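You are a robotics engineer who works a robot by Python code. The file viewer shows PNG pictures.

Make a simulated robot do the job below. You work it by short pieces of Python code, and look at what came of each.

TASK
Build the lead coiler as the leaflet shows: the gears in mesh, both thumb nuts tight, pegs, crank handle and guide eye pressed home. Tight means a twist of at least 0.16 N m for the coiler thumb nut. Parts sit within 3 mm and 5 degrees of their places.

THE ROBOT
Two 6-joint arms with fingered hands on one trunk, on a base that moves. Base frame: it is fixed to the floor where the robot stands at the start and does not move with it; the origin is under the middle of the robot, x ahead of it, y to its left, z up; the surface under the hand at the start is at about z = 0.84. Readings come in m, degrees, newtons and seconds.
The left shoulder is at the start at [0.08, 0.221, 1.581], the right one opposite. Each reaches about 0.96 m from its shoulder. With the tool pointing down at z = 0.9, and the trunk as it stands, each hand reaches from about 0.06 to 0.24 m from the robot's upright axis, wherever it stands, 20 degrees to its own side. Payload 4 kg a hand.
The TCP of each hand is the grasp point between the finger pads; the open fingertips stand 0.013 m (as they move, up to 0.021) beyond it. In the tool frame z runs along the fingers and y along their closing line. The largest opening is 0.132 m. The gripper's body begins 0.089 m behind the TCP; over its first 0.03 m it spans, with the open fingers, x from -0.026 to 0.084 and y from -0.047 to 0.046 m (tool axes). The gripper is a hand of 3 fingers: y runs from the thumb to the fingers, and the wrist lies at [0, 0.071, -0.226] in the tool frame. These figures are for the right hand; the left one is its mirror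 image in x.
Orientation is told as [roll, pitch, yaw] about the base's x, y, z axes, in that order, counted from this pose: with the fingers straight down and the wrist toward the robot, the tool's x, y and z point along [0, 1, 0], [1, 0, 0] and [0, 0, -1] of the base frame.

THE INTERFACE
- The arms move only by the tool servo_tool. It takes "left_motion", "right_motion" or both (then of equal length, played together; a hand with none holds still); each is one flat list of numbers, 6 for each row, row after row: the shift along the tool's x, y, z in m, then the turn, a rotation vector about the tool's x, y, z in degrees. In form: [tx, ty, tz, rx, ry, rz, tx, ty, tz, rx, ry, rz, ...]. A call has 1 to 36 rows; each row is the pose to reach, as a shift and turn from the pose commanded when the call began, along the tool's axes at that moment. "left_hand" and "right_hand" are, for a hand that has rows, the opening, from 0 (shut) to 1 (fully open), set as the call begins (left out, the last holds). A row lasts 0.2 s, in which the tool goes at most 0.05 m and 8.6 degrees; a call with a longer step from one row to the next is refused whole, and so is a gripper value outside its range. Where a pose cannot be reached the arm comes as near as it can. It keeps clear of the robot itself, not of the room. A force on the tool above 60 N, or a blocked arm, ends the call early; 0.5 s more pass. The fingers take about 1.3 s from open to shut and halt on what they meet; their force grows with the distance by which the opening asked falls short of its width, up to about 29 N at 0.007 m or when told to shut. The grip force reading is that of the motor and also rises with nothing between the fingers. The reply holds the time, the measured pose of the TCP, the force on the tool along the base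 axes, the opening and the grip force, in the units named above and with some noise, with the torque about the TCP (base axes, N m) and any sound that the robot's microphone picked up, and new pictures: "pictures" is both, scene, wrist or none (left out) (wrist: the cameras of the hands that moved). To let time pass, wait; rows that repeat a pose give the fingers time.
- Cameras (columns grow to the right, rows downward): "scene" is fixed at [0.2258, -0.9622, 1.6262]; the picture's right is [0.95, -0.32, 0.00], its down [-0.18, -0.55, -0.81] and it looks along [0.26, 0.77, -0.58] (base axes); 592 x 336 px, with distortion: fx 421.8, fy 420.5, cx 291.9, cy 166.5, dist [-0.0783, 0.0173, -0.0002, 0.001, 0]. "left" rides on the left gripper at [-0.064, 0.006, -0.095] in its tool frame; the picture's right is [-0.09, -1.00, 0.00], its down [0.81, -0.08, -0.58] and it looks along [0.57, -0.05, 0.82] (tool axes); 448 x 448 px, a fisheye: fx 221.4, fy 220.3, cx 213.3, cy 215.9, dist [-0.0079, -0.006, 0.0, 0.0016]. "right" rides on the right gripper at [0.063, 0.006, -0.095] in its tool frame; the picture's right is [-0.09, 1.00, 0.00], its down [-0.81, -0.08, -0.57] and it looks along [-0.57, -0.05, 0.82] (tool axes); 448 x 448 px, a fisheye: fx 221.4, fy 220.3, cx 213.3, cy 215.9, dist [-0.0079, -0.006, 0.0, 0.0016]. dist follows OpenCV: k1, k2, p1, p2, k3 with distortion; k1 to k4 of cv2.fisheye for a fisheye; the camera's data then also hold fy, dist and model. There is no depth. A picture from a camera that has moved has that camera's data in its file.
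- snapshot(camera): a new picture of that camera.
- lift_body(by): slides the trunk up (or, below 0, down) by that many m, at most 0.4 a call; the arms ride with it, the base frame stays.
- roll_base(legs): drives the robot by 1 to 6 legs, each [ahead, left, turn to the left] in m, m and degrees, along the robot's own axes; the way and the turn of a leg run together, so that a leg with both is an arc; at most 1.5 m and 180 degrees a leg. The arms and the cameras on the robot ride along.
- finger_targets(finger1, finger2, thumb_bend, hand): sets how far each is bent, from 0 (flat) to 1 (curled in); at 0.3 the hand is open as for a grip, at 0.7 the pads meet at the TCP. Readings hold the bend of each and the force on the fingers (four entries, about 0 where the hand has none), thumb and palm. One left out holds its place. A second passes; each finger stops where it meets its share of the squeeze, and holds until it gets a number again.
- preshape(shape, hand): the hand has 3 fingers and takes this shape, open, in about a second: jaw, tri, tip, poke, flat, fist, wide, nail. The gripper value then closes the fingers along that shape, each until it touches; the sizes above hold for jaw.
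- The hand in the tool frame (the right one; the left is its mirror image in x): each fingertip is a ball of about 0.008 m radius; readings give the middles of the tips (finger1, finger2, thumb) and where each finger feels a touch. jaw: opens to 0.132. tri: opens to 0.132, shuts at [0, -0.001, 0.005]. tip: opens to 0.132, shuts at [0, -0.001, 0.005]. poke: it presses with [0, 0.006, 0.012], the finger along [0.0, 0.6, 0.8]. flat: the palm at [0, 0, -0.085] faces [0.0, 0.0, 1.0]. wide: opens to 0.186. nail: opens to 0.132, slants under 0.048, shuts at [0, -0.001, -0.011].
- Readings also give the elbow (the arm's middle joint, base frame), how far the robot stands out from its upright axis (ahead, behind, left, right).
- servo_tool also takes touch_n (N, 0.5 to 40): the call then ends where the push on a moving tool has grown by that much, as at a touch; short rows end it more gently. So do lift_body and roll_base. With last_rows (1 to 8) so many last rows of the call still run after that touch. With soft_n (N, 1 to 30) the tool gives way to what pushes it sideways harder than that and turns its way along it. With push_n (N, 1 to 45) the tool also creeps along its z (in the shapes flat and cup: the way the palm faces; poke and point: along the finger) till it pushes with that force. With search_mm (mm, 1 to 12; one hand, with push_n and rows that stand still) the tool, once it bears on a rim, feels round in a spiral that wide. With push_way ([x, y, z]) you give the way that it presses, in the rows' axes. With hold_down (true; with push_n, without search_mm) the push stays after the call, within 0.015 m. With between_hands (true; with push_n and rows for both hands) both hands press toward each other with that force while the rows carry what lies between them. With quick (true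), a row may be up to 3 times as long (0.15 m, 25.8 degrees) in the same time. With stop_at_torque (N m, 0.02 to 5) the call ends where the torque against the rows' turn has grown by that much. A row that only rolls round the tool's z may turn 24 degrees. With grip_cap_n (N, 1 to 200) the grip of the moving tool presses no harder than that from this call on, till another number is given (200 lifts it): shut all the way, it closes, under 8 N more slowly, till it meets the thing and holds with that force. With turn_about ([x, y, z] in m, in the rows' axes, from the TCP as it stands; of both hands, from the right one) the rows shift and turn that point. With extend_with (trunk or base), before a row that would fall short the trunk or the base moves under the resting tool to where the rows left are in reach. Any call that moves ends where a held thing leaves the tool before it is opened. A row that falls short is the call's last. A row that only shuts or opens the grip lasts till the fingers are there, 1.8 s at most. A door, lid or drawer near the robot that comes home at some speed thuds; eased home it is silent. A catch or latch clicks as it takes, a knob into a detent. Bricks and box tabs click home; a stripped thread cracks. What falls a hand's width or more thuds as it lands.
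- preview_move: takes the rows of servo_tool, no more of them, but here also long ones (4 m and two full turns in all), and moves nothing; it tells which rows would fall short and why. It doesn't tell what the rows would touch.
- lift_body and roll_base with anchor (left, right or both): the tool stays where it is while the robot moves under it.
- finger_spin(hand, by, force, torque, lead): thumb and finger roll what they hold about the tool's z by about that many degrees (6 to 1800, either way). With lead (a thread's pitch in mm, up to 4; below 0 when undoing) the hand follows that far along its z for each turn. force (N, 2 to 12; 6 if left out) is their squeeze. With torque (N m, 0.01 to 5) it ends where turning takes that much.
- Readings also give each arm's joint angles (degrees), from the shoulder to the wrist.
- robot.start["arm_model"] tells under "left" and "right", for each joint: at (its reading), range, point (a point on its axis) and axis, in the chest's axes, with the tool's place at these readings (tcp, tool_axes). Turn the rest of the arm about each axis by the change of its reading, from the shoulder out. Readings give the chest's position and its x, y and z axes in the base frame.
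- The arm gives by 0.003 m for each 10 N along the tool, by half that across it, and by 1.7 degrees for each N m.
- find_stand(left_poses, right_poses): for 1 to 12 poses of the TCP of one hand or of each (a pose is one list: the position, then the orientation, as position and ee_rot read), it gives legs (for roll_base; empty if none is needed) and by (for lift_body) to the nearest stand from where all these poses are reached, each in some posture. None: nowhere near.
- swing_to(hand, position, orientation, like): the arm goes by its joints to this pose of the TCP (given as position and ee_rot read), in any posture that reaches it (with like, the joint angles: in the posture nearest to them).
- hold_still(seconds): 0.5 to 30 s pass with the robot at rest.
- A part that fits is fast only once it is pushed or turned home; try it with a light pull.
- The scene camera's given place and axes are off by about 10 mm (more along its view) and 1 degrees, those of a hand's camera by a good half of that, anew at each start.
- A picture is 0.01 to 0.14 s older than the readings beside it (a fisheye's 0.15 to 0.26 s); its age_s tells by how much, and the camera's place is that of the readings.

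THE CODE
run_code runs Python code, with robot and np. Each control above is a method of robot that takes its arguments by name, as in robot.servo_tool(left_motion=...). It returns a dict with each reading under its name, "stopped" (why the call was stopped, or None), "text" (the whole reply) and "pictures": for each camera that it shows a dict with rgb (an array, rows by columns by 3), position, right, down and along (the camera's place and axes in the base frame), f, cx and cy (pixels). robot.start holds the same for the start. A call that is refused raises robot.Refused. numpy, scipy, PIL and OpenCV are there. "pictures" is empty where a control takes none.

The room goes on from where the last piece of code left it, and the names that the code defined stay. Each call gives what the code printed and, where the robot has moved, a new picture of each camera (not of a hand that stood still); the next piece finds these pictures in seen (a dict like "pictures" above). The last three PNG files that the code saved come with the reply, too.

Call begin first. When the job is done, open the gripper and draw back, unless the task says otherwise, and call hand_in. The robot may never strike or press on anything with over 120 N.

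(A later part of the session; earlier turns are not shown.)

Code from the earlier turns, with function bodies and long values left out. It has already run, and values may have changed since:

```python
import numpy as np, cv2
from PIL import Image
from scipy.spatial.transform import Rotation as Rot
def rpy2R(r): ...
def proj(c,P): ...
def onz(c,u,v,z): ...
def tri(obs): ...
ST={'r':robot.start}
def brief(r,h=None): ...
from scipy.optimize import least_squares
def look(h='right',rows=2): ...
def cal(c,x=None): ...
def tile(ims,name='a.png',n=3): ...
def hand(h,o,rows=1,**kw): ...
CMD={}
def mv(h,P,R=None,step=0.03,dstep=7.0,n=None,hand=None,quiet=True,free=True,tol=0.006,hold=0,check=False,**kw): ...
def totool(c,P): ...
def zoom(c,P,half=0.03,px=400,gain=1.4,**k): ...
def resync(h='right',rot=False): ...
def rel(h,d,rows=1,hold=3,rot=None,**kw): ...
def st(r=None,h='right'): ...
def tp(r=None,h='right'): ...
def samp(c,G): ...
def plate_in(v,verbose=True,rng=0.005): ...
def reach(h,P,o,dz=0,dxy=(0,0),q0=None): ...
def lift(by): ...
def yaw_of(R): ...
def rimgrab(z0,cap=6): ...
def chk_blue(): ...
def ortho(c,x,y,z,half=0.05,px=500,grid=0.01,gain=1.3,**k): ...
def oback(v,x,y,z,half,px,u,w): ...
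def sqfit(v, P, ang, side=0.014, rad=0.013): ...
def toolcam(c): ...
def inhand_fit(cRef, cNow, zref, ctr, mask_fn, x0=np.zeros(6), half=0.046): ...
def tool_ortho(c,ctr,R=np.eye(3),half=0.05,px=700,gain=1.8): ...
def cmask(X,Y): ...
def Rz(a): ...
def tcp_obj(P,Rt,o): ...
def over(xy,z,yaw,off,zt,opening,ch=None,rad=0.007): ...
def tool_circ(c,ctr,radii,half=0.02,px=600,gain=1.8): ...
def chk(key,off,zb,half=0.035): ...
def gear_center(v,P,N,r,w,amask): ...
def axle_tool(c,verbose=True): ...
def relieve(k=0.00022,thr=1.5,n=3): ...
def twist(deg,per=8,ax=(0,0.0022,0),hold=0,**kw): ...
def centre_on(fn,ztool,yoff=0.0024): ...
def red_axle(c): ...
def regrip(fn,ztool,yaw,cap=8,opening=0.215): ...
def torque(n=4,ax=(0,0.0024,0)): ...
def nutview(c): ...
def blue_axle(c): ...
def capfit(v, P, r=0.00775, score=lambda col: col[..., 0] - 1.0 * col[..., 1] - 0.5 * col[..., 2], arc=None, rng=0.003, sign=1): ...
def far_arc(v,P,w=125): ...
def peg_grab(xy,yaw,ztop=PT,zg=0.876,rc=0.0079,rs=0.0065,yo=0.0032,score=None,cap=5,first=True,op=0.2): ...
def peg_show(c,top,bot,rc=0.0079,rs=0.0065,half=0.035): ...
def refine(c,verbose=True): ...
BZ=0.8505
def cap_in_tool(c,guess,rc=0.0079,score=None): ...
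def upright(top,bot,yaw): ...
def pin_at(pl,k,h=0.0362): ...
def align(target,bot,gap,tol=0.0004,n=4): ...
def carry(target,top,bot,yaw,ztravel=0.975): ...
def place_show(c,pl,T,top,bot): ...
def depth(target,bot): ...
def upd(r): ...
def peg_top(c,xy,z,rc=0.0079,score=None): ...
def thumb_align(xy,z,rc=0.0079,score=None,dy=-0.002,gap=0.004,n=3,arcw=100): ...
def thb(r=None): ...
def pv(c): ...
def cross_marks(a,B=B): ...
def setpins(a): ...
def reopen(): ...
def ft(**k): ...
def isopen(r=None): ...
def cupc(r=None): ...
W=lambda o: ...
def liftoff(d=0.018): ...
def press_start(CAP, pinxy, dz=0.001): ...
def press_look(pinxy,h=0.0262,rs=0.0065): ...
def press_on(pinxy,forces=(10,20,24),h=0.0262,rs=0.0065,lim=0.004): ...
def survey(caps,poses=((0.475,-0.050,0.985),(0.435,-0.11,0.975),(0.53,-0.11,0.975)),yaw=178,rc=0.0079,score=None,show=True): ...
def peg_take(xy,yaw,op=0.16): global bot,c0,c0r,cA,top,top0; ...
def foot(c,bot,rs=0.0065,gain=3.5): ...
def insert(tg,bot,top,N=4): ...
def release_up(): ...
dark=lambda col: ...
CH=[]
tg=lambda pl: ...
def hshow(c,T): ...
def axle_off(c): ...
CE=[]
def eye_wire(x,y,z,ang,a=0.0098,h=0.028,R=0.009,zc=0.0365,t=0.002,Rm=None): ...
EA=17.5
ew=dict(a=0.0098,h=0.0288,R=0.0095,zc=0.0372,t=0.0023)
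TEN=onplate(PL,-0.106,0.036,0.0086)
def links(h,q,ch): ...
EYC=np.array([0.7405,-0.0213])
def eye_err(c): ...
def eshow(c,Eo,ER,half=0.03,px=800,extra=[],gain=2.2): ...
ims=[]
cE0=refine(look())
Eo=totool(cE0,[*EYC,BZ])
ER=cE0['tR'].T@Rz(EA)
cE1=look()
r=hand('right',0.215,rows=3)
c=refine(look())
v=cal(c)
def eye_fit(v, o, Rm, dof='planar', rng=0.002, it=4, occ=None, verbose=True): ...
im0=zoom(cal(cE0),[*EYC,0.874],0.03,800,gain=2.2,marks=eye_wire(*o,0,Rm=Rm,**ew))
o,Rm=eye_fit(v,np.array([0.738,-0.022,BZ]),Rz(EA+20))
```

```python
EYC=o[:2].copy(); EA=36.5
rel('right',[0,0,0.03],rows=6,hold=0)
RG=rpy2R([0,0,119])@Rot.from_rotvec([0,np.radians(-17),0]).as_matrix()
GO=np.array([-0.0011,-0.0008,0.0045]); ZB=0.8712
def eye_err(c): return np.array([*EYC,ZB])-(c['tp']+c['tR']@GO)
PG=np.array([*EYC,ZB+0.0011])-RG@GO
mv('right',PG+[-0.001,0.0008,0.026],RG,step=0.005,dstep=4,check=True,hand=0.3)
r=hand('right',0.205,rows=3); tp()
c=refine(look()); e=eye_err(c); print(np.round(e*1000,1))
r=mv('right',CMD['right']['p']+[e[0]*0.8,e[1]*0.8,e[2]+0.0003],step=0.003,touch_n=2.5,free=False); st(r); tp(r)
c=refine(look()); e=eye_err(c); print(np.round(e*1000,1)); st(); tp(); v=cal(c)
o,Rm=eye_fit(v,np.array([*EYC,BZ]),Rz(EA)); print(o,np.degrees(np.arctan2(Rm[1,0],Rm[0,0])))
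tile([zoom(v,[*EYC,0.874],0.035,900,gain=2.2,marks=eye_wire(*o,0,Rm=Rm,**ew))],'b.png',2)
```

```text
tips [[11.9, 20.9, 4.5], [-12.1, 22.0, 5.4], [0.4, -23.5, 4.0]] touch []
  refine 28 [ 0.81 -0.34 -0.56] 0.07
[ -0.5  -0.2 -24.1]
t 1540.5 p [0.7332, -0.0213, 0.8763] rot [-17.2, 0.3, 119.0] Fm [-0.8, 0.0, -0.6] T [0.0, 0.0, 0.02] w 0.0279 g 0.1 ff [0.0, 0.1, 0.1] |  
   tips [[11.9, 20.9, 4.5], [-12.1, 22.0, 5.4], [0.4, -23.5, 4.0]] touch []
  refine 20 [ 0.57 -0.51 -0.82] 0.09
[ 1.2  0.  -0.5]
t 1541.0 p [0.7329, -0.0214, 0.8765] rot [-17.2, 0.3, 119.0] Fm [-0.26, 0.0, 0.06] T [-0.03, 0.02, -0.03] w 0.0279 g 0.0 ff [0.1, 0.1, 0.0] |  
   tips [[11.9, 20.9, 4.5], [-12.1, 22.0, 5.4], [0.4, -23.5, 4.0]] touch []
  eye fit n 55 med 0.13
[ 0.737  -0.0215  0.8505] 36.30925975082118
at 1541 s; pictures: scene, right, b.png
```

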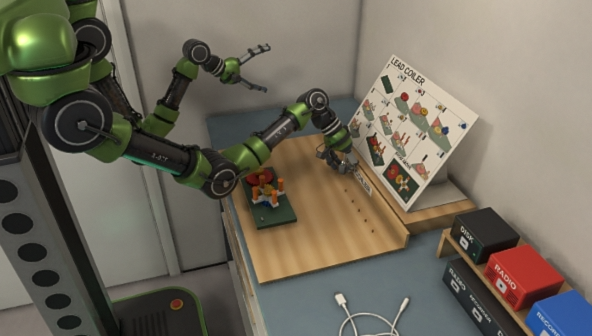

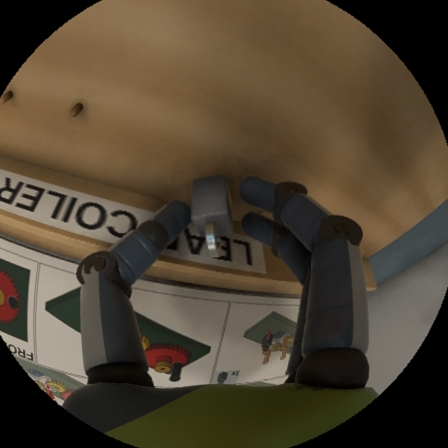

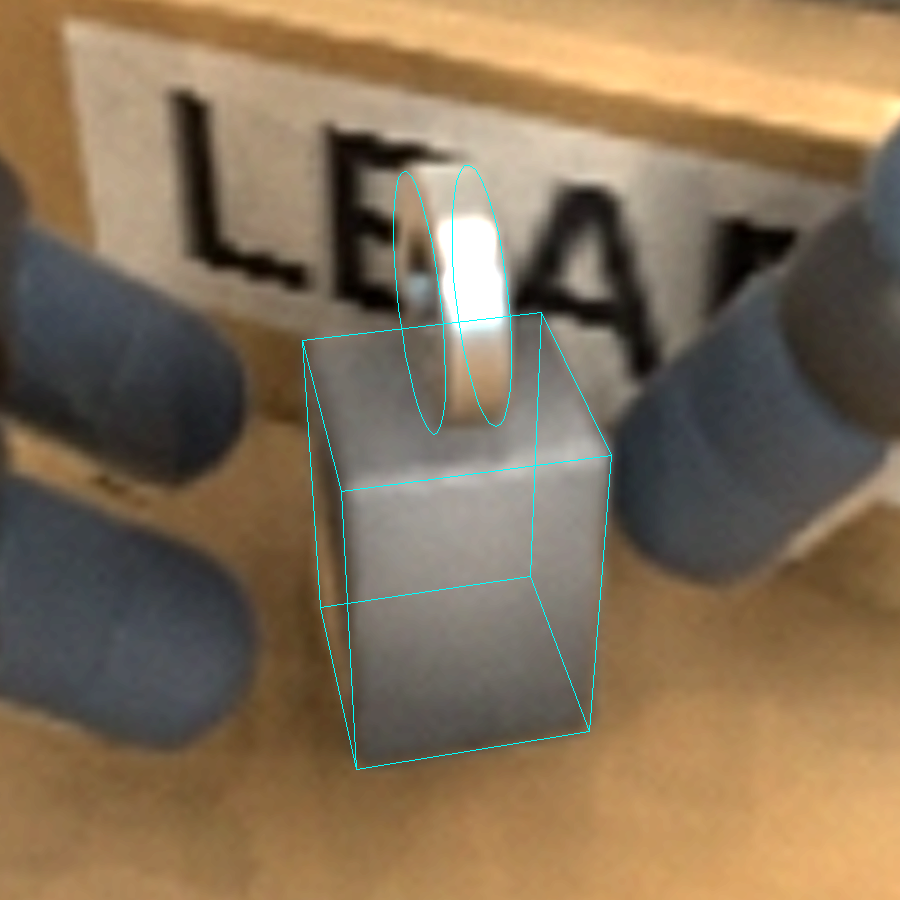

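```python
cE0=c; Eo=totool(c,o); ER=c['tR'].T@Rm
def inhand(c,Eo,ER,**k):
    o,Rm=eye_fit(cal(c),c['tp']+c['tR']@Eo,c['tR']@ER,dof='6',**k); return totool(c,o),c['tR'].T@Rm
def eprint(c,Eo,ER):
    Rm=c['tR']@ER; print('  eye in tool',np.round(Eo*1000,1),'world axis tilt deg',np.round(np.degrees(Rm[:2,2]),1),'ang',round(np.degrees(np.arctan2(Rm[1,0],Rm[0,0])),1))
r=hand('right',0.0,rows=10,grip_cap_n=5); st(r); tp(r)
cE1=look(); st(); eprint(cE0,Eo,ER)
Eo1,ER1=inhand(cE1,Eo,ER); eprint(cE1,Eo1,ER1)
tile([eshow(cE1,Eo,ER),eshow(cE1,Eo1,ER1)],'b.png',2)
```

```text
t 1543.6 p [0.7329, -0.0214, 0.8765] rot [-17.2, 0.3, 119.0] Fm [-0.01, 0.05, -0.1] T [0.01, -0.02, -0.04] w 0.0177 g 4.7 ff [1.8, 2.5, 4.2] |  
   tips [[11.1, 15.7, 4.8], [-12.9, 17.4, 4.9], [0.1, -18.1, 4.4]] touch [[10.9, 9.2, 5.2], [-9.5, 10.1, 6.2], [0.5, -11.6, 3.9]]
t 1544.1 p [0.7329, -0.0214, 0.8764] rot [-17.2, 0.3, 119.0] Fm [-0.06, -0.2, 0.16] T [-0.03, 0.01, 0.0] w 0.0177 g 4.4 ff [1.9, 2.5, 4.3] |  
  eye in tool [ 4.3 -1.2 25. ] world axis tilt deg [0. 0.] ang 36.3
  eye fit n 62 med 0.12
  eye in tool [ 4.  -0.1 24.7] world axis tilt deg [-1.8 -0.1] ang 32.5
at 1544 s; pictures: scene, right, b.png
```

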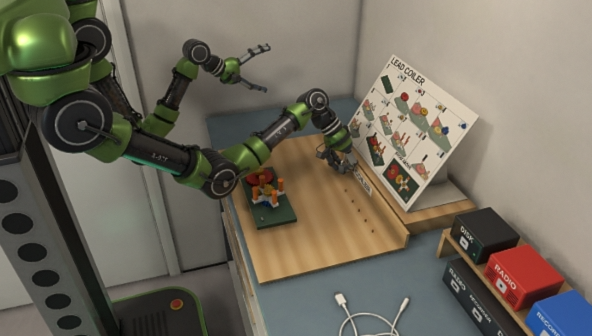

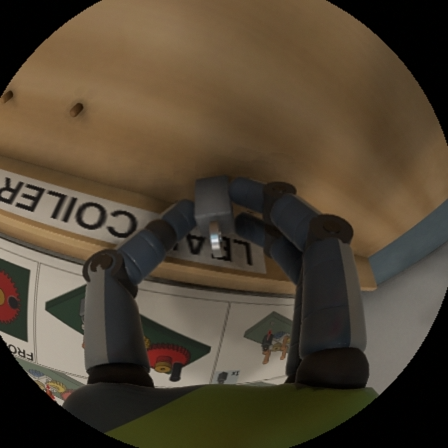

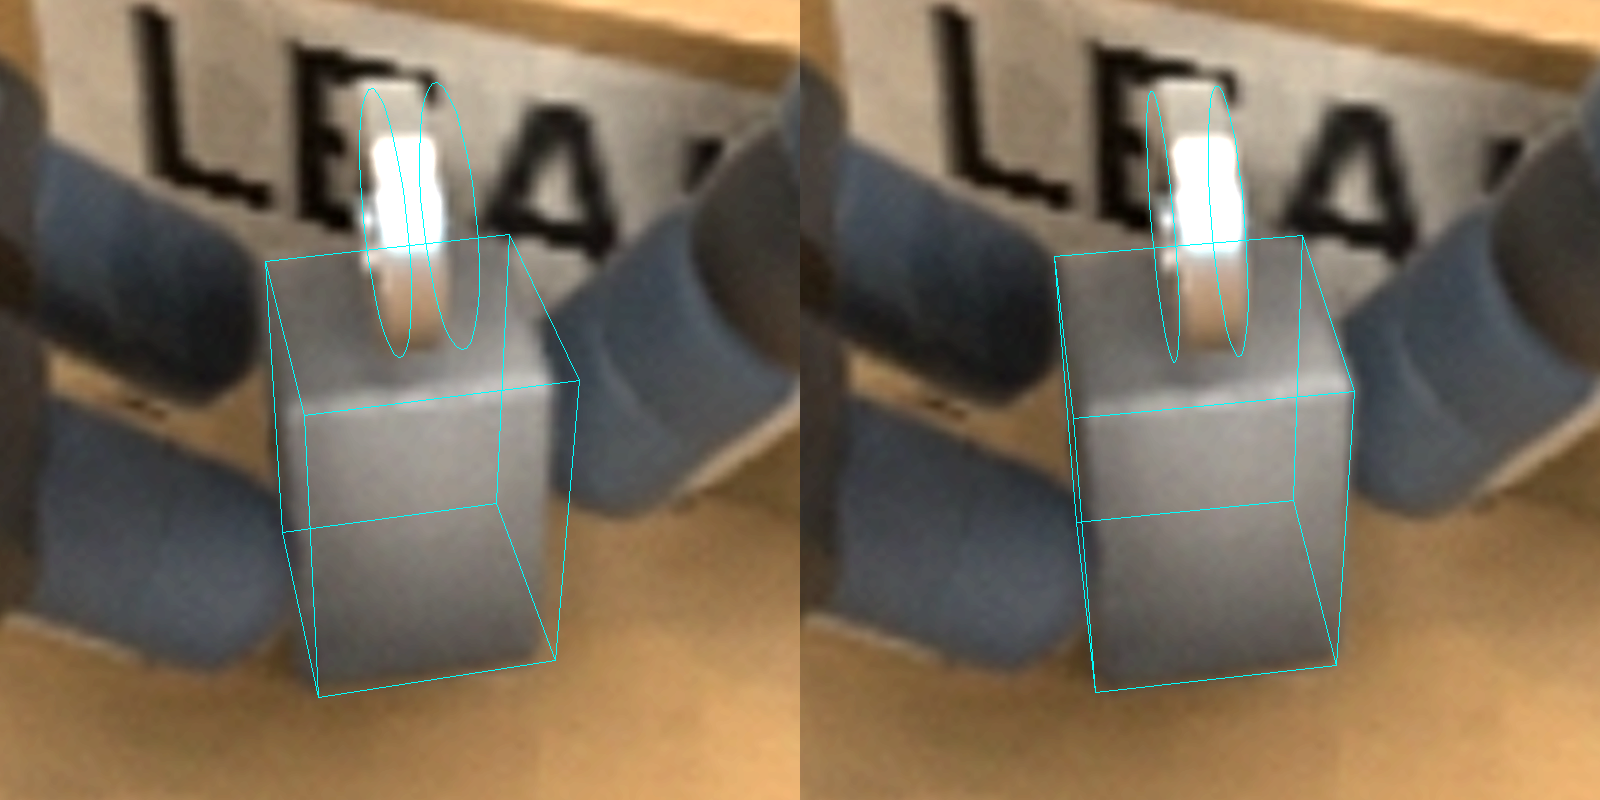

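```python
r=rel('right',[-0.004,0,0.012],rows=4,hold=1); st(); tp()
c=look(); Eo1,ER1=inhand(c,Eo1,ER1); eprint(c,Eo1,ER1); ims=[eshow(c,Eo1,ER1)]
Rt=Rz(68)@ER1.T; Pt=np.array([0.635,-0.06,BZ+0.0011])-Rt@Eo1; print(Pt)
mv('right',CMD['right']['p']+[-0.03,0,0.008],step=0.008,check=True)
mv('right',Pt+[0,0,0.015],Rt,step=0.01,dstep=4,check=True); st(); tp()
c=look(); Eo1,ER1=inhand(c,Eo1,ER1); eprint(c,Eo1,ER1); ims.append(eshow(c,Eo1,ER1)); print(ST['r']['right_joint angles'],ST['r']['right_elbow'])
tile(ims,'b.png',2)
```

```text
t 1545.5 p [0.73, -0.0211, 0.8895] rot [-17.2, 0.3, 119.0] Fm [-1.2, -0.4, 0.2] T [0.01, -0.02, 0.02] w 0.0177 g 5.7 ff [1.9, 2.5, 4.3] |  
   tips [[11.1, 15.7, 4.8], [-12.9, 17.4, 4.9], [0.1, -18.1, 4.4]] touch [[11.2, 8.7, 4.8], [-10.6, 10.4, 5.0], [0.3, -11.5, 4.2]]
  eye fit n 66 med 0.1
  eye in tool [ 4.7 -0.4 24.1] world axis tilt deg [0.6 2. ] ang 33.2
[ 0.6337 -0.0629  0.8759]
t 1549.6 p [0.6355, -0.0625, 0.8894] rot [-18.7, -1.1, 153.6] Fm [-0.1, -0.2, -0.6] T [-0.01, -0.04, 0.02] w 0.0177 g 4.5 ff [2.5, 2.1, 4.6] |  
   tips [[11.1, 15.7, 4.8], [-12.9, 17.4, 4.9], [0.1, -18.1, 4.4]] touch [[11.0, 9.2, 4.7], [-10.5, 9.5, 5.3], [0.6, -11.1, 4.2]]
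  eye fit n 65 med 0.09
  eye in tool [ 5.1 -0.5 23.9] world axis tilt deg [0.  0.7] ang 67.2
[-14.9, 21.0, 0.0, 102.4, -13.5, -82.7, -134.7] [0.2435, -0.1763, 0.9513]
at 1550 s; pictures: scene, right, b.png
```

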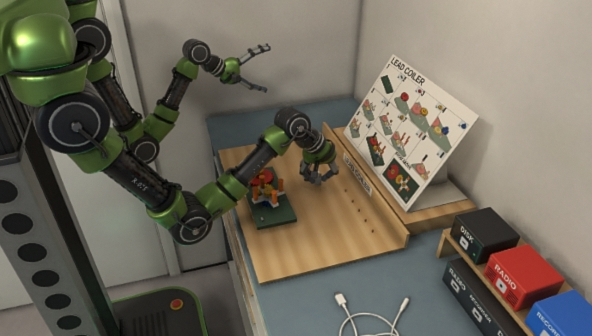

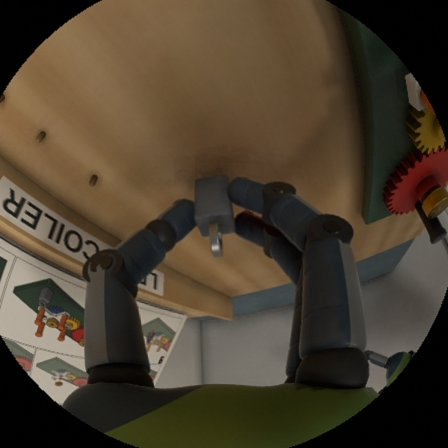

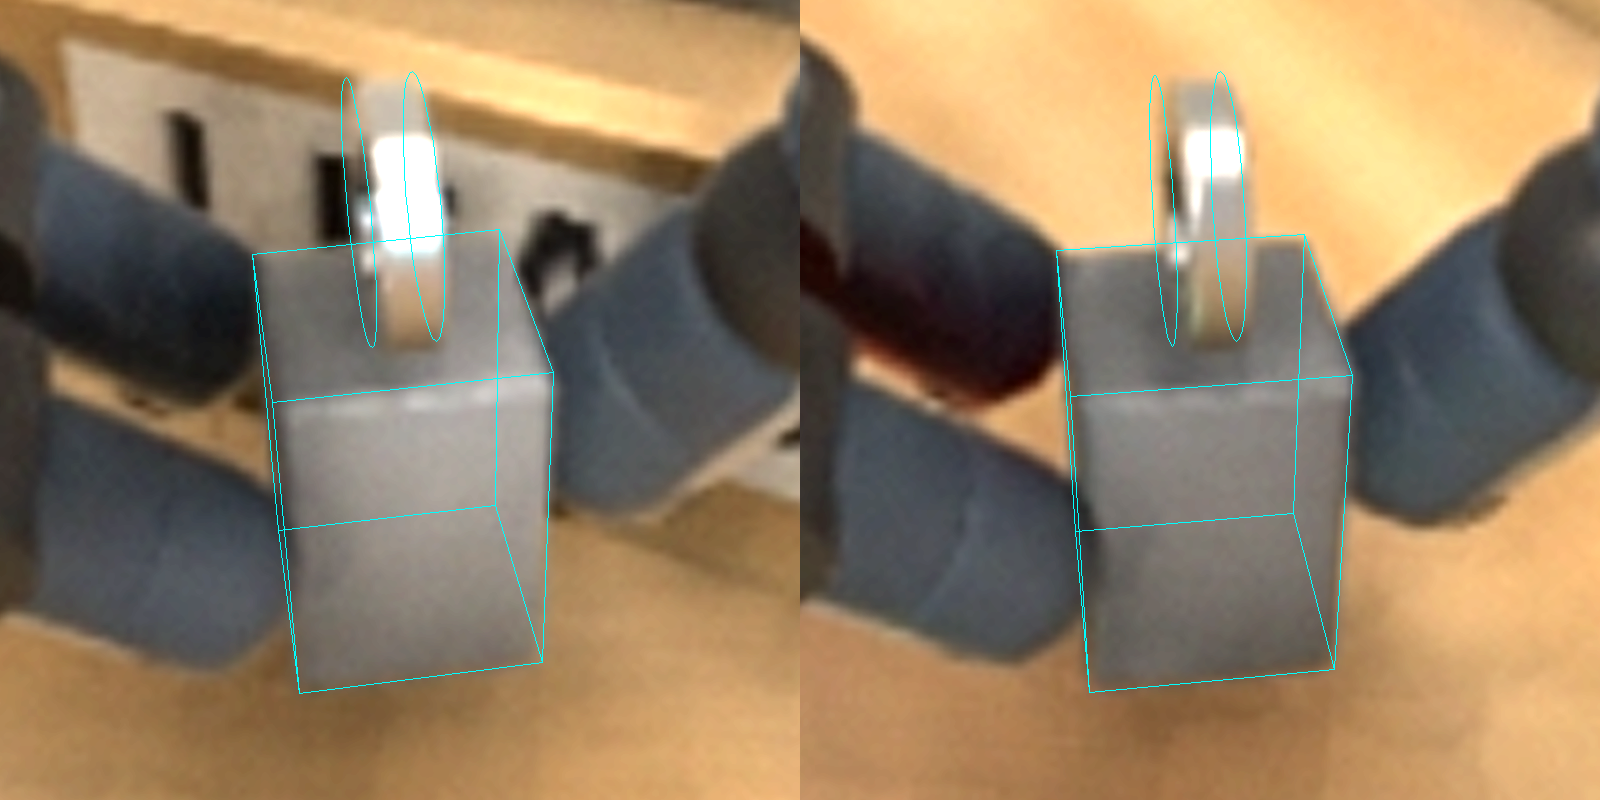

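```python
r=mv('right',CMD['right']['p']+[0,0,-0.018],step=0.0012,touch_n=1.5); st(r); tp(r)
assert r['stopped']
r=hand('right',0.16,rows=3); r=hand('right',0.26,rows=3); st(r); tp(r)
c=refine(look()); v=cal(c)
o,Rm=eye_fit(v,np.r_[(c['tp']+c['tR']@Eo1)[:2],BZ],Rz(67.5)); print(o,np.degrees(np.arctan2(Rm[1,0],Rm[0,0])))
tile([zoom(v,o+[0,0,0.024],0.035,800,gain=2.2,marks=eye_wire(*o,0,Rm=Rm,**ew))],'b.png',2)
resync('right'); rel('right',[0,0,0.05],rows=8,hold=0)
r=upd(robot.lift_body(by=0.195,anchor='right')); resync('left'); resync('right',rot=True); brief(r); print(r['chest position'],r['right_elbow'],r['right_joint angles'])
```

```text
t 1553.6 p [0.6336, -0.0638, 0.8767] rot [-18.7, -1.1, 153.3] Fm [1.0, -1.1, 0.9] T [-0.04, 0.04, 0.03] w 0.0178 g 4.7 ff [2.1, 2.3, 4.4] | stopped in row 15 (right hand): the force on the tool changed by as much as was asked; the commanded pose now  
   tips [[11.1, 15.7, 4.8], [-12.9, 17.4, 4.9], [0.1, -18.1, 4.4]] touch [[11.2, 9.4, 5.6], [-9.8, 9.6, 4.9], [0.4, -11.6, 4.3]]
t 1555.6 p [0.634, -0.0628, 0.8761] rot [-18.8, -1.1, 153.4] Fm [-0.04, 0.02, -0.02] T [0.02, -0.02, 0.0] w 0.0348 g 0.0 ff [0.0, 0.0, 0.0] |  
   tips [[12.4, 24.8, 5.2], [-12.6, 24.4, 4.9], [0.1, -27.4, 3.6]] touch []
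  refine 19 [ 0.02  0.1  -1.16] 0.07
  eye fit n 68 med 0.13
[ 0.6354 -0.0598  0.8505] 67.2391428289062
left t 1561.7 pos [0.6006, 0.3324, 1.2691] rot [2.6, -85.1, -2.5] F [0.4, 0.6, -0.1] T [0.01, 0.0, 0.04] w 0.1316 ff 0.1 stop: None
right t 1561.7 pos [0.6334, -0.0625, 0.9269] rot [-18.6, -1.2, 153.4] F [0.9, 0.5, -0.2] T [-0.02, -0.01, 0.0] w 0.0348 ff 0.1 stop: None
[0.0033, 0.0005, 1.4793] [0.2097, -0.1874, 1.1275] [-14.9, 14.7, 0.0, 84.3, -15.6, -59.3, -128.4]
at 1562 s; pictures: scene, right, left, b.png
```

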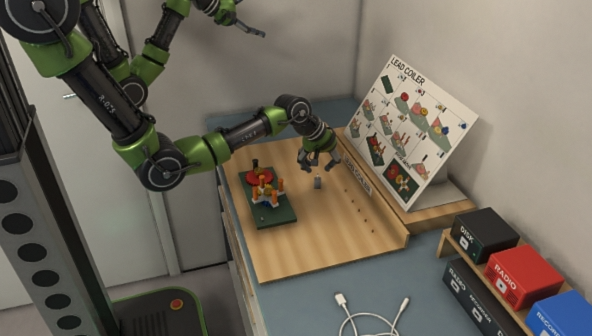

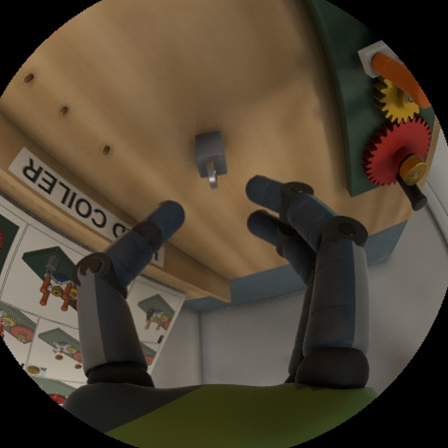

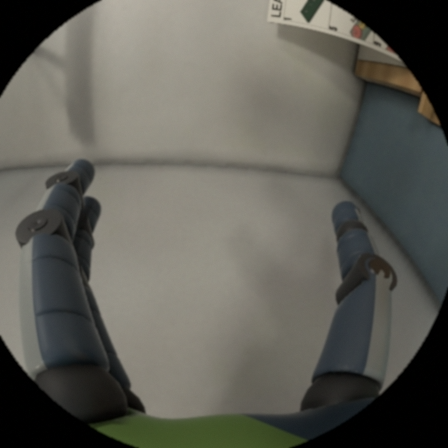

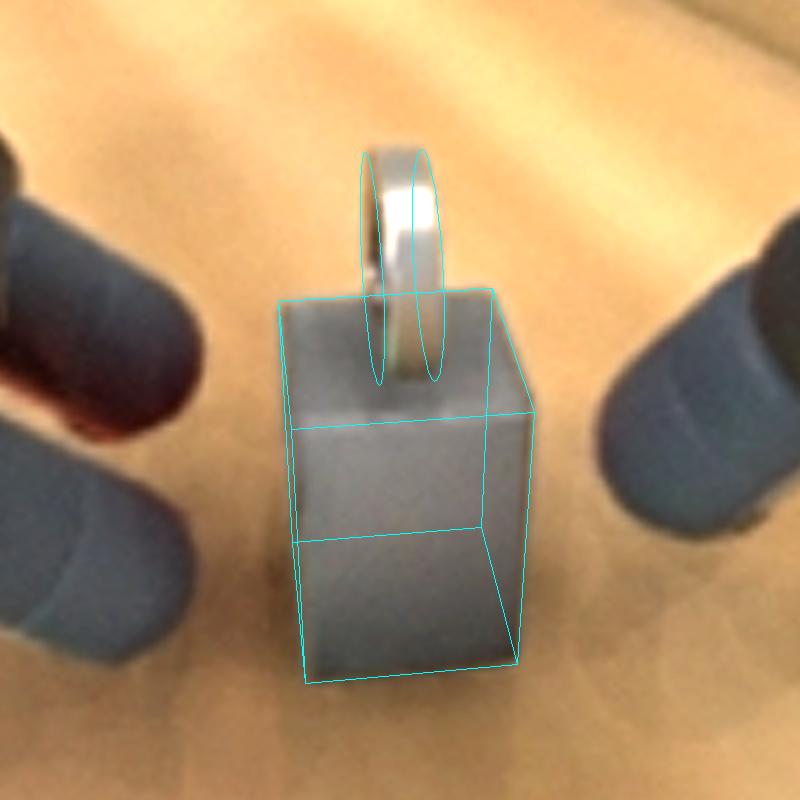

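```python
EYC=o[:2].copy(); EA=67.2
mv('right',[0.60,-0.10,0.975],[0,0,165],step=0.015,check=True)
CT=[]
for P,yw in (((0.50,-0.17,0.97),175),((0.436,-0.115,0.97),177),((0.436,-0.163,0.96),177),((0.436,-0.165,0.915),177)):
    mv('right',P,[0,0,yw],step=0.015,check=True); CT.append(look())
def rect(P,a=0.005,b=0.0025,ang=87.4): return np.asarray(P)+np.array([[a,b,0],[a,-b,0],[-a,-b,0],[-a,b,0],[a,b,0]])@Rz(ang).T
tile([ortho(pv(c),*TEN,0.012,450,grid=0.002,gain=2) for c in CT]+[zoom(pv(c),TEN,0.012,450,gain=2.2,marks=[rect(TEN),rect(TEN-[0,0,0.0086])]) for c in CT],'b.png',4)
print(TEN,ST['r']['right_joint angles'])
im=Image.fromarray(np.clip(CH[2]['rgb']*1.3,0,255).astype(np.uint8))
tile([zoom(cal(CH[2]),onz(cal(CH[2]),40,170,0.93),0.09,850,gain=1.5),zoom(cal(CE[3]),onz(cal(CE[3]),42,272,0.93),0.07,850,gain=1.5)],'a.png',2)
```

```text
[ 0.4358 -0.1619  0.8739] [-11.6, -13.8, 0.0, 115.9, -10.3, -63.2, -163.9]
at 1572 s; pictures: scene, right, b.png, a.png
```

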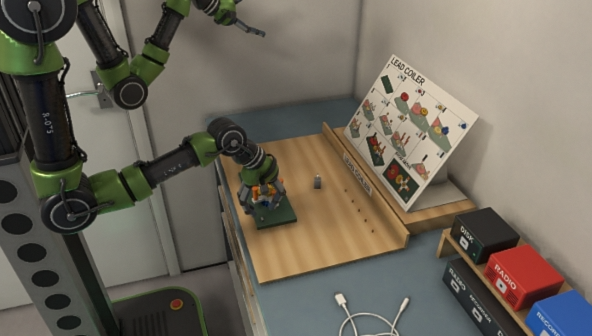

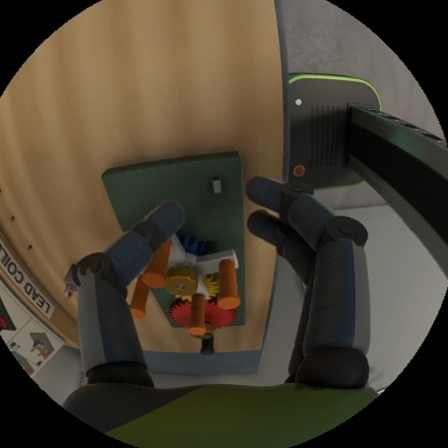

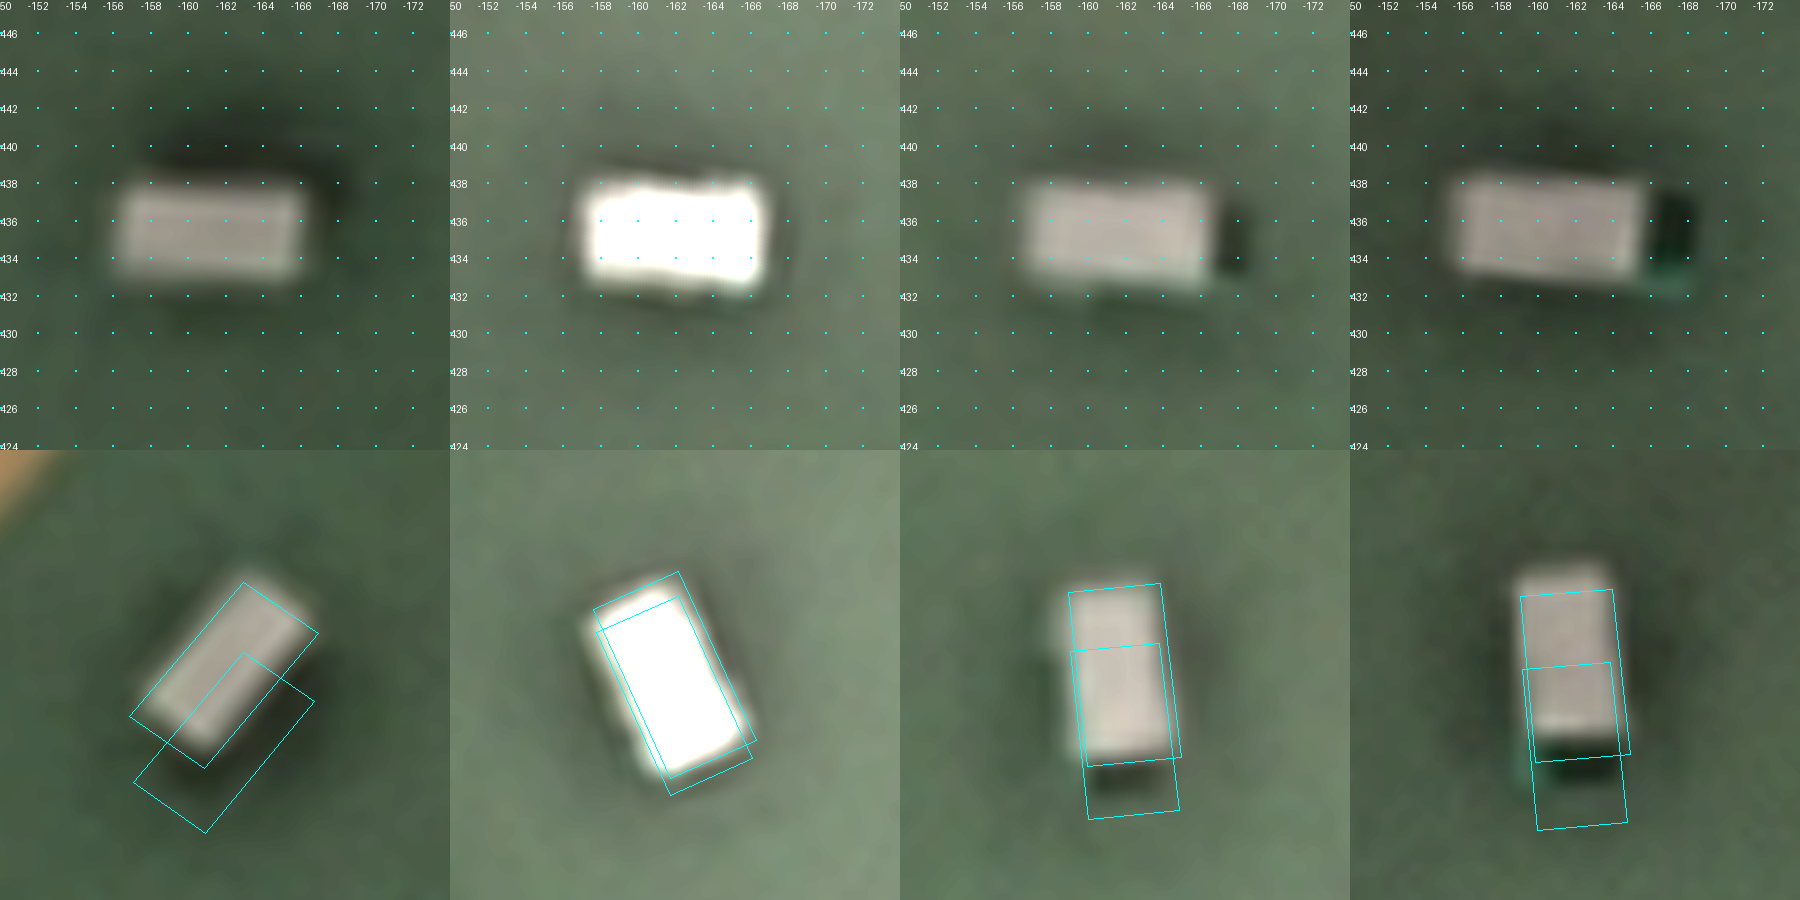

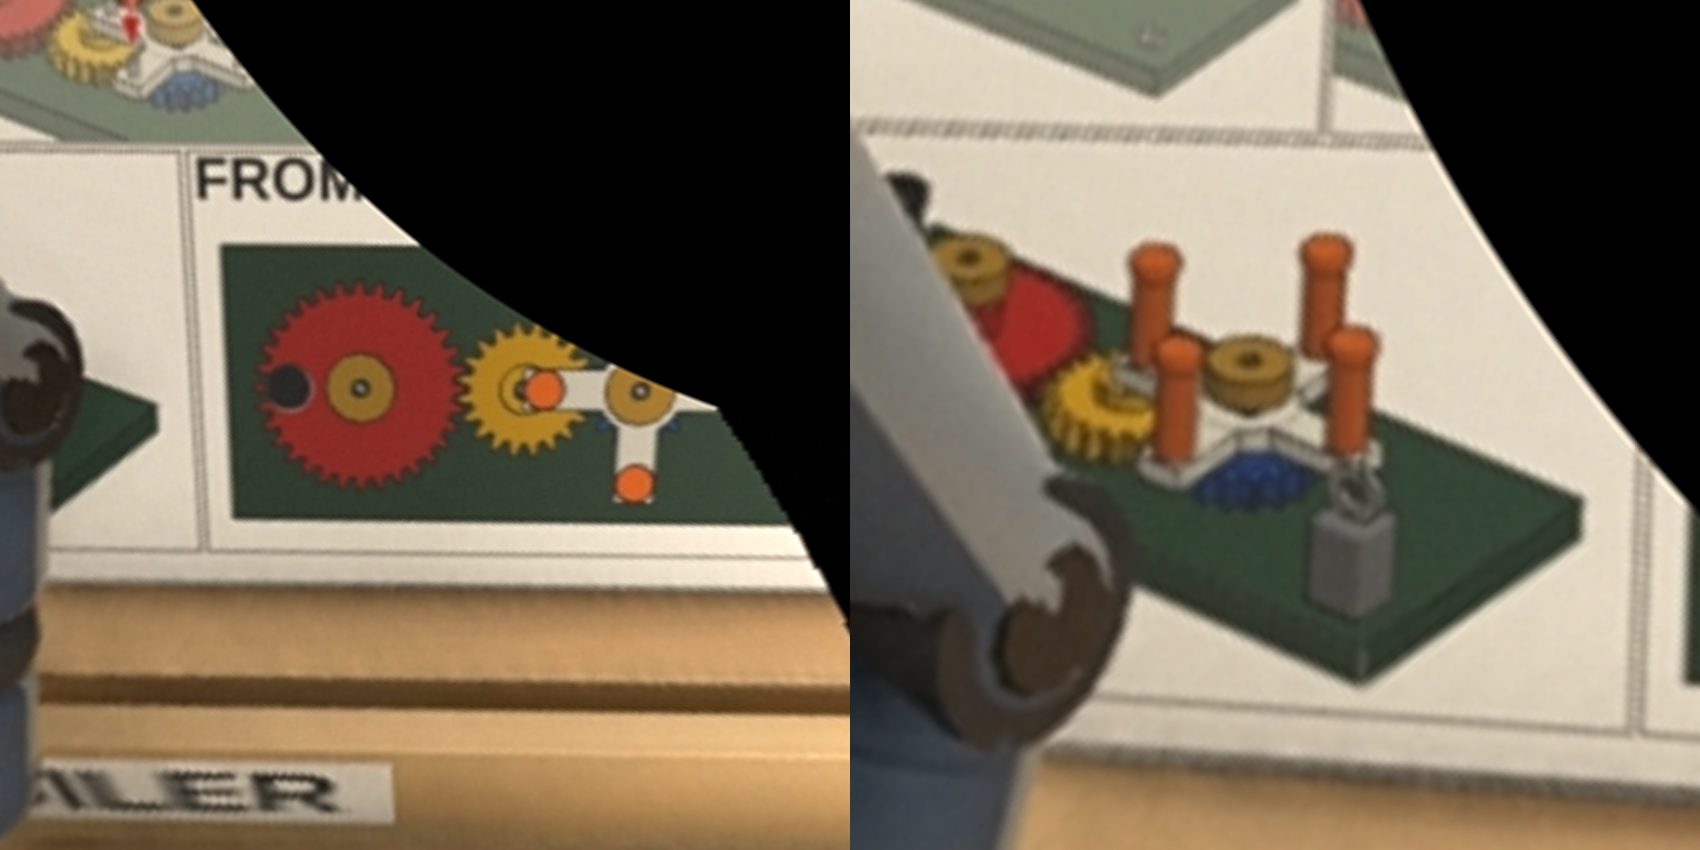

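```python
hand('right',0.2,rows=3)
mv('right',[0.436,-0.163,0.905],[0,0,177.4],step=0.005,check=True); CT.append(look()); st(); tp()
for c in CT: plate_in(cal(c))
def ten_fit(v,z):
    P=np.array([0.4354,-0.1615,z]); R_=Rz(87.4)
    for it in range(2):
        out=[]
        for ax,hw,ow in ((0,0.005,0.0012),(1,0.0025,0.003)):
            e=[]
            for sg in (1,-1):
                s=np.linspace(-0.002,0.002,41); n=R_[:,ax]*sg; t=R_[:,1-ax]
                g=np.mean([samp(v,P+t*u+n*(hw+s[:,None]))[0][:,0] for u in np.linspace(-ow,ow,5)],0); d=-np.gradient(g); d=np.maximum(d-0.5*d.max(),0); e.append(hw+(d*s).sum()/d.sum())
            P=P+R_[:,ax]*(e[0]-e[1])/2; out.append(round((e[0]+e[1])*1000,1))
    return P,out
obs=[]
for c in CT:
    v=pv(c); P,sz=ten_fit(v,0.8753); print(P,sz); obs.append((v,*proj(v,P)))
print(tri(obs))
tile([zoom(pv(c),TEN,0.012,600,gain=2.2,marks=[rect([0.4354,-0.1617,0.8753]),rect([0.4354,-0.1617,0.8653])]) for c in CT[-2:]],'b.png',2)
```

```text
t 1574.8 p [0.4367, -0.1637, 0.9048] rot [-0.2, 0.0, 177.4] Fm [0.36, -0.07, -0.13] T [-0.01, -0.02, 0.03] w 0.0255 g 0.1 ff [0.1, 0.0, 0.1] |  
   tips [[11.9, 21.3, 6.0], [-11.8, 21.9, 5.0], [1.1, -21.5, 4.1]] touch []
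  plate d [-0.37 -0.08 -0.19  0.76] n [5, 24, 25, 44] med 0.07
  plate d [ 0.11 -0.06 -0.27  0.85] n [8, 20, 59, 33] med 0.06
  plate d [-0.01 -0.28 -0.26  0.78] n [0, 24, 59, 40] med 0.06
  plate d [-0.45 -1.46 -0.04  0.67] n [1, 24, 50, 27] med 0.05
  plate d [-0.   -1.96 -0.13  0.36] n [2, 24, 41, 25] med 0.06
[ 0.4358 -0.1617  0.8753] [np.float64(9.5), np.float64(4.5)]
[ 0.4353 -0.1621  0.8753] [np.float64(9.1), np.float64(4.7)]
[ 0.4353 -0.1622  0.8753] [np.float64(9.6), np.float64(4.9)]
[ 0.4355 -0.1613  0.8753] [np.float64(9.7), np.float64(5.2)]
[ 0.4353 -0.1612  0.8753] [np.float64(9.7), np.float64(5.2)]
(array([ 0.4354, -0.1619,  0.8758]), [array([ 0.5, -0.1]), array([-0.2,  0.3]), array([-0.1,  0.5]), array([ 0. , -0.4]), array([-0.3, -0.6])])
at 1575 s; pictures: scene, right, b.png
```

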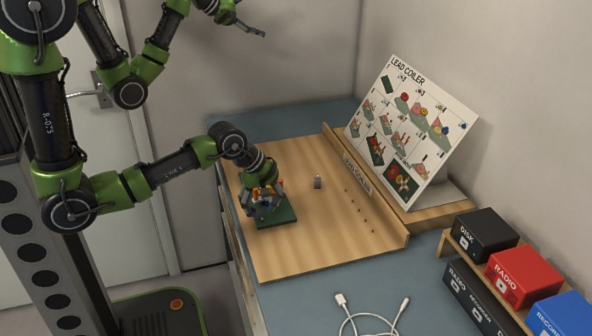

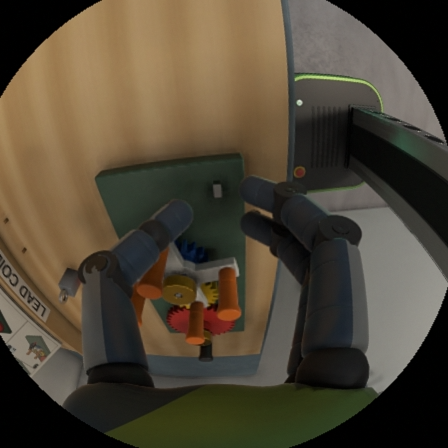

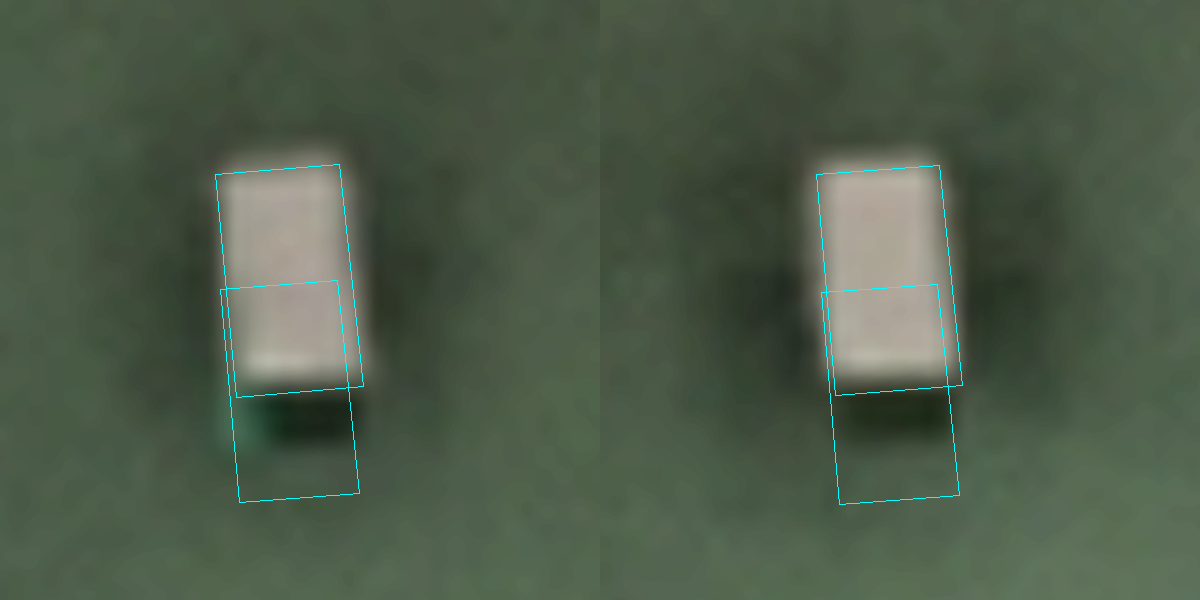

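```python
TENP=np.array([0.4353,-0.1616,0.8758])
mv('right',[0.436,-0.165,0.965],step=0.01,check=True)
mv('right',[0.56,-0.14,0.97],[0,0,165],step=0.02,check=True,hand=0.24)
GO=np.array([0,-0.0006,0.0045]); ZB=0.870
RG=rpy2R([0,0,EA+90]); PG=np.array([*EYC,ZB+0.0011])-RG@GO
mv('right',PG+[0,0,0.06],RG,step=0.015,check=True)
def eye_see(c):
    global EYC,EA
    v=cal(c); o,Rm=eye_fit(v,np.array([*EYC,BZ]),Rz(EA)); a=np.degrees(np.arctan2(Rm[1,0],Rm[0,0])); e=o+[0,0,ZB-BZ]-(c['tp']+c['tR']@GO)
    print('  eye',np.round(o,4),round(a,1),'err',np.round(e*1000,1),'tool yaw',round(np.degrees(np.arctan2(c['tR'][1,1],c['tR'][0,1])),1)); return o,Rm,e
c=refine(look()); o,Rm,e=eye_see(c)
r=mv('right',CMD['right']['p']+[e[0]*0.8,e[1]*0.8,e[2]+0.02],step=0.006,free=False)
c=refine(look()); o,Rm,e=eye_see(c)
r=mv('right',CMD['right']['p']+[e[0]*0.8,e[1]*0.8,e[2]],step=0.004,touch_n=2.5,free=False); st(r)
for i in range(4):
    c=refine(look()); o,Rm,e=eye_see(c)
    if np.hypot(*e[:2])<0.0006 or i==3: break
    rel('right',[e[0]*0.8,e[1]*0.8,0],hold=1)
cE0=c; Eo=totool(c,o); ER=c['tR'].T@Rm; tp()
tile([eshow(cE0,Eo,ER)],'b.png',2)
```

```text
refine 27 [-1.5  -1.04 -0.46] 0.06
  eye fit n 58 med 0.15
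  eye [ 0.6352 -0.0606  0.8505] 67.3 err [ -0.6  -0.4 -59.7] tool yaw 157.4
  refine 19 [ 1.25  0.19 -1.66] 0.06
  eye fit n 61 med 0.14
  eye [ 0.6352 -0.06    0.8505] 67.3 err [ -1.9   0.5 -20.3] tool yaw 157.2
t 1585.5 p [0.6339, -0.0583, 0.8748] rot [-0.1, 0.1, 157.4] Fm [-0.6, 0.6, 0.5] T [0.0, -0.01, 0.0] w 0.0311 g 0.1 ff [0.0, 0.0, 0.1] |  
  refine 7 [ 0.62 -1.27 -0.47] 0.09
  eye fit n 60 med 0.11
  eye [ 0.6355 -0.0602  0.8505] 67.0 err [ 0.3 -0.5  0.2] tool yaw 157.3
   tips [[11.7, 23.6, 6.1], [-12.5, 24.0, 5.6], [-0.3, -25.2, 3.6]] touch []
at 1586 s; pictures: scene, right, b.png
```

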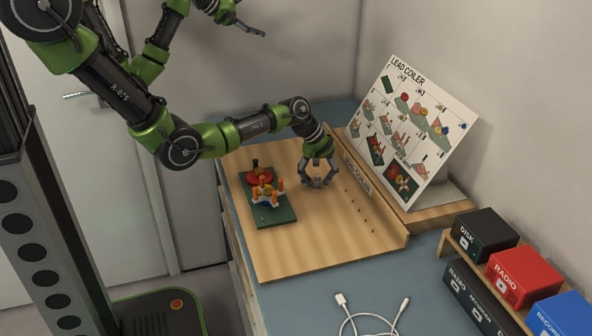

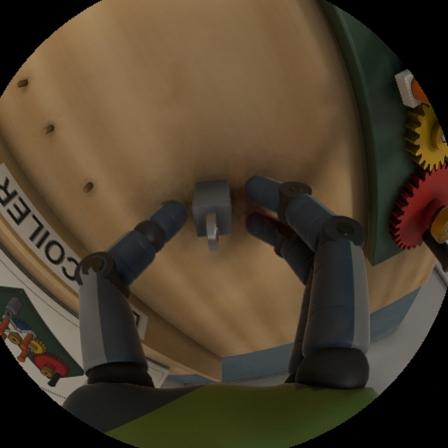

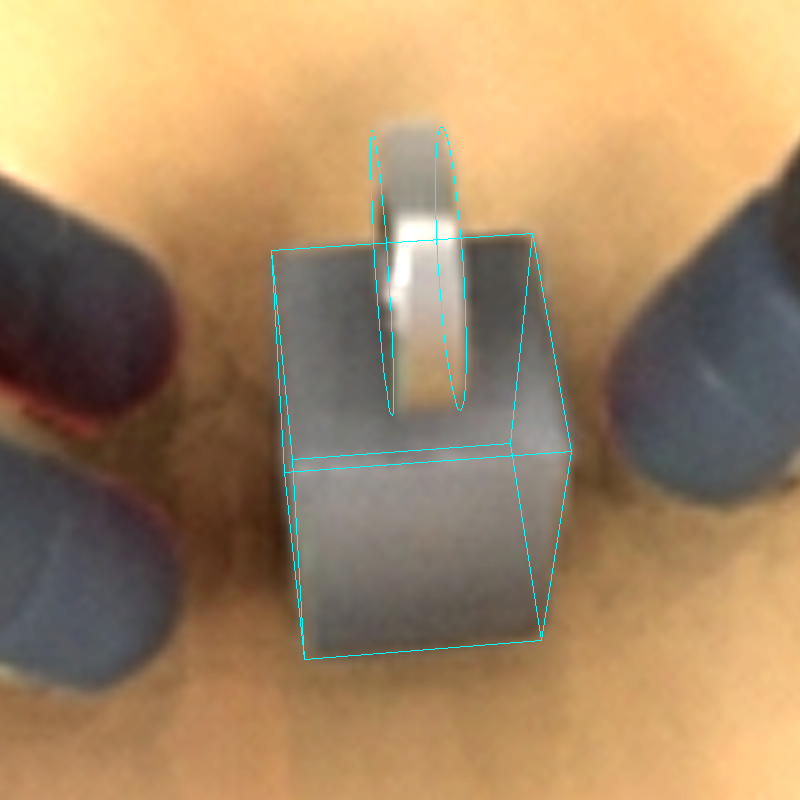

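```python
r=hand('right',0.0,rows=10,grip_cap_n=6); st(r); tp(r)
cE1=refine(look()); st(); eprint(cE0,Eo,ER)
o,Rm,e=eye_see(cE1); Eo1=totool(cE1,o); ER1=cE1['tR'].T@Rm; eprint(cE1,Eo1,ER1)
Eo2,ER2=inhand(cE1,Eo1,ER1); eprint(cE1,Eo2,ER2)
tile([eshow(cE1,Eo1,ER1),eshow(cE1,Eo2,ER2)],'b.png',2)
```

```text
t 1588.9 p [0.6336, -0.0582, 0.8749] rot [-0.1, 0.1, 157.4] Fm [-0.16, -0.12, 0.16] T [-0.01, -0.01, 0.0] w 0.0145 g 6.4 ff [3.9, 1.9, 6.0] |  
   tips [[12.4, 15.0, 5.5], [-11.3, 15.1, 6.0], [0.1, -15.9, 4.0]] touch [[11.3, 9.5, 5.7], [-6.9, 10.4, 5.0], [1.6, -10.2, 4.3]]
  refine 7 [ 0.75 -1.25 -0.51] 0.08
t 1589.4 p [0.6336, -0.0582, 0.8749] rot [-0.1, 0.1, 157.4] Fm [-0.02, 0.0, -0.13] T [0.02, 0.0, 0.01] w 0.0145 g 6.4 ff [3.8, 2.1, 6.1] |  
  eye in tool [ 0.4 -1.  23.8] world axis tilt deg [ 0. -0.] ang 67.0
  eye fit n 66 med 0.14
  eye [ 0.6335 -0.0594  0.8505] 73.9 err [-1.4  0.2  0.1] tool yaw 157.3
  eye in tool [ 0.3  0.8 23.9] world axis tilt deg [-0. -0.] ang 73.9
  eye fit n 56 med 0.1
  eye in tool [ 0.8  0.3 22.2] world axis tilt deg [-2.7 -1.9] ang 73.0
at 1589 s; pictures: scene, right, b.png
```

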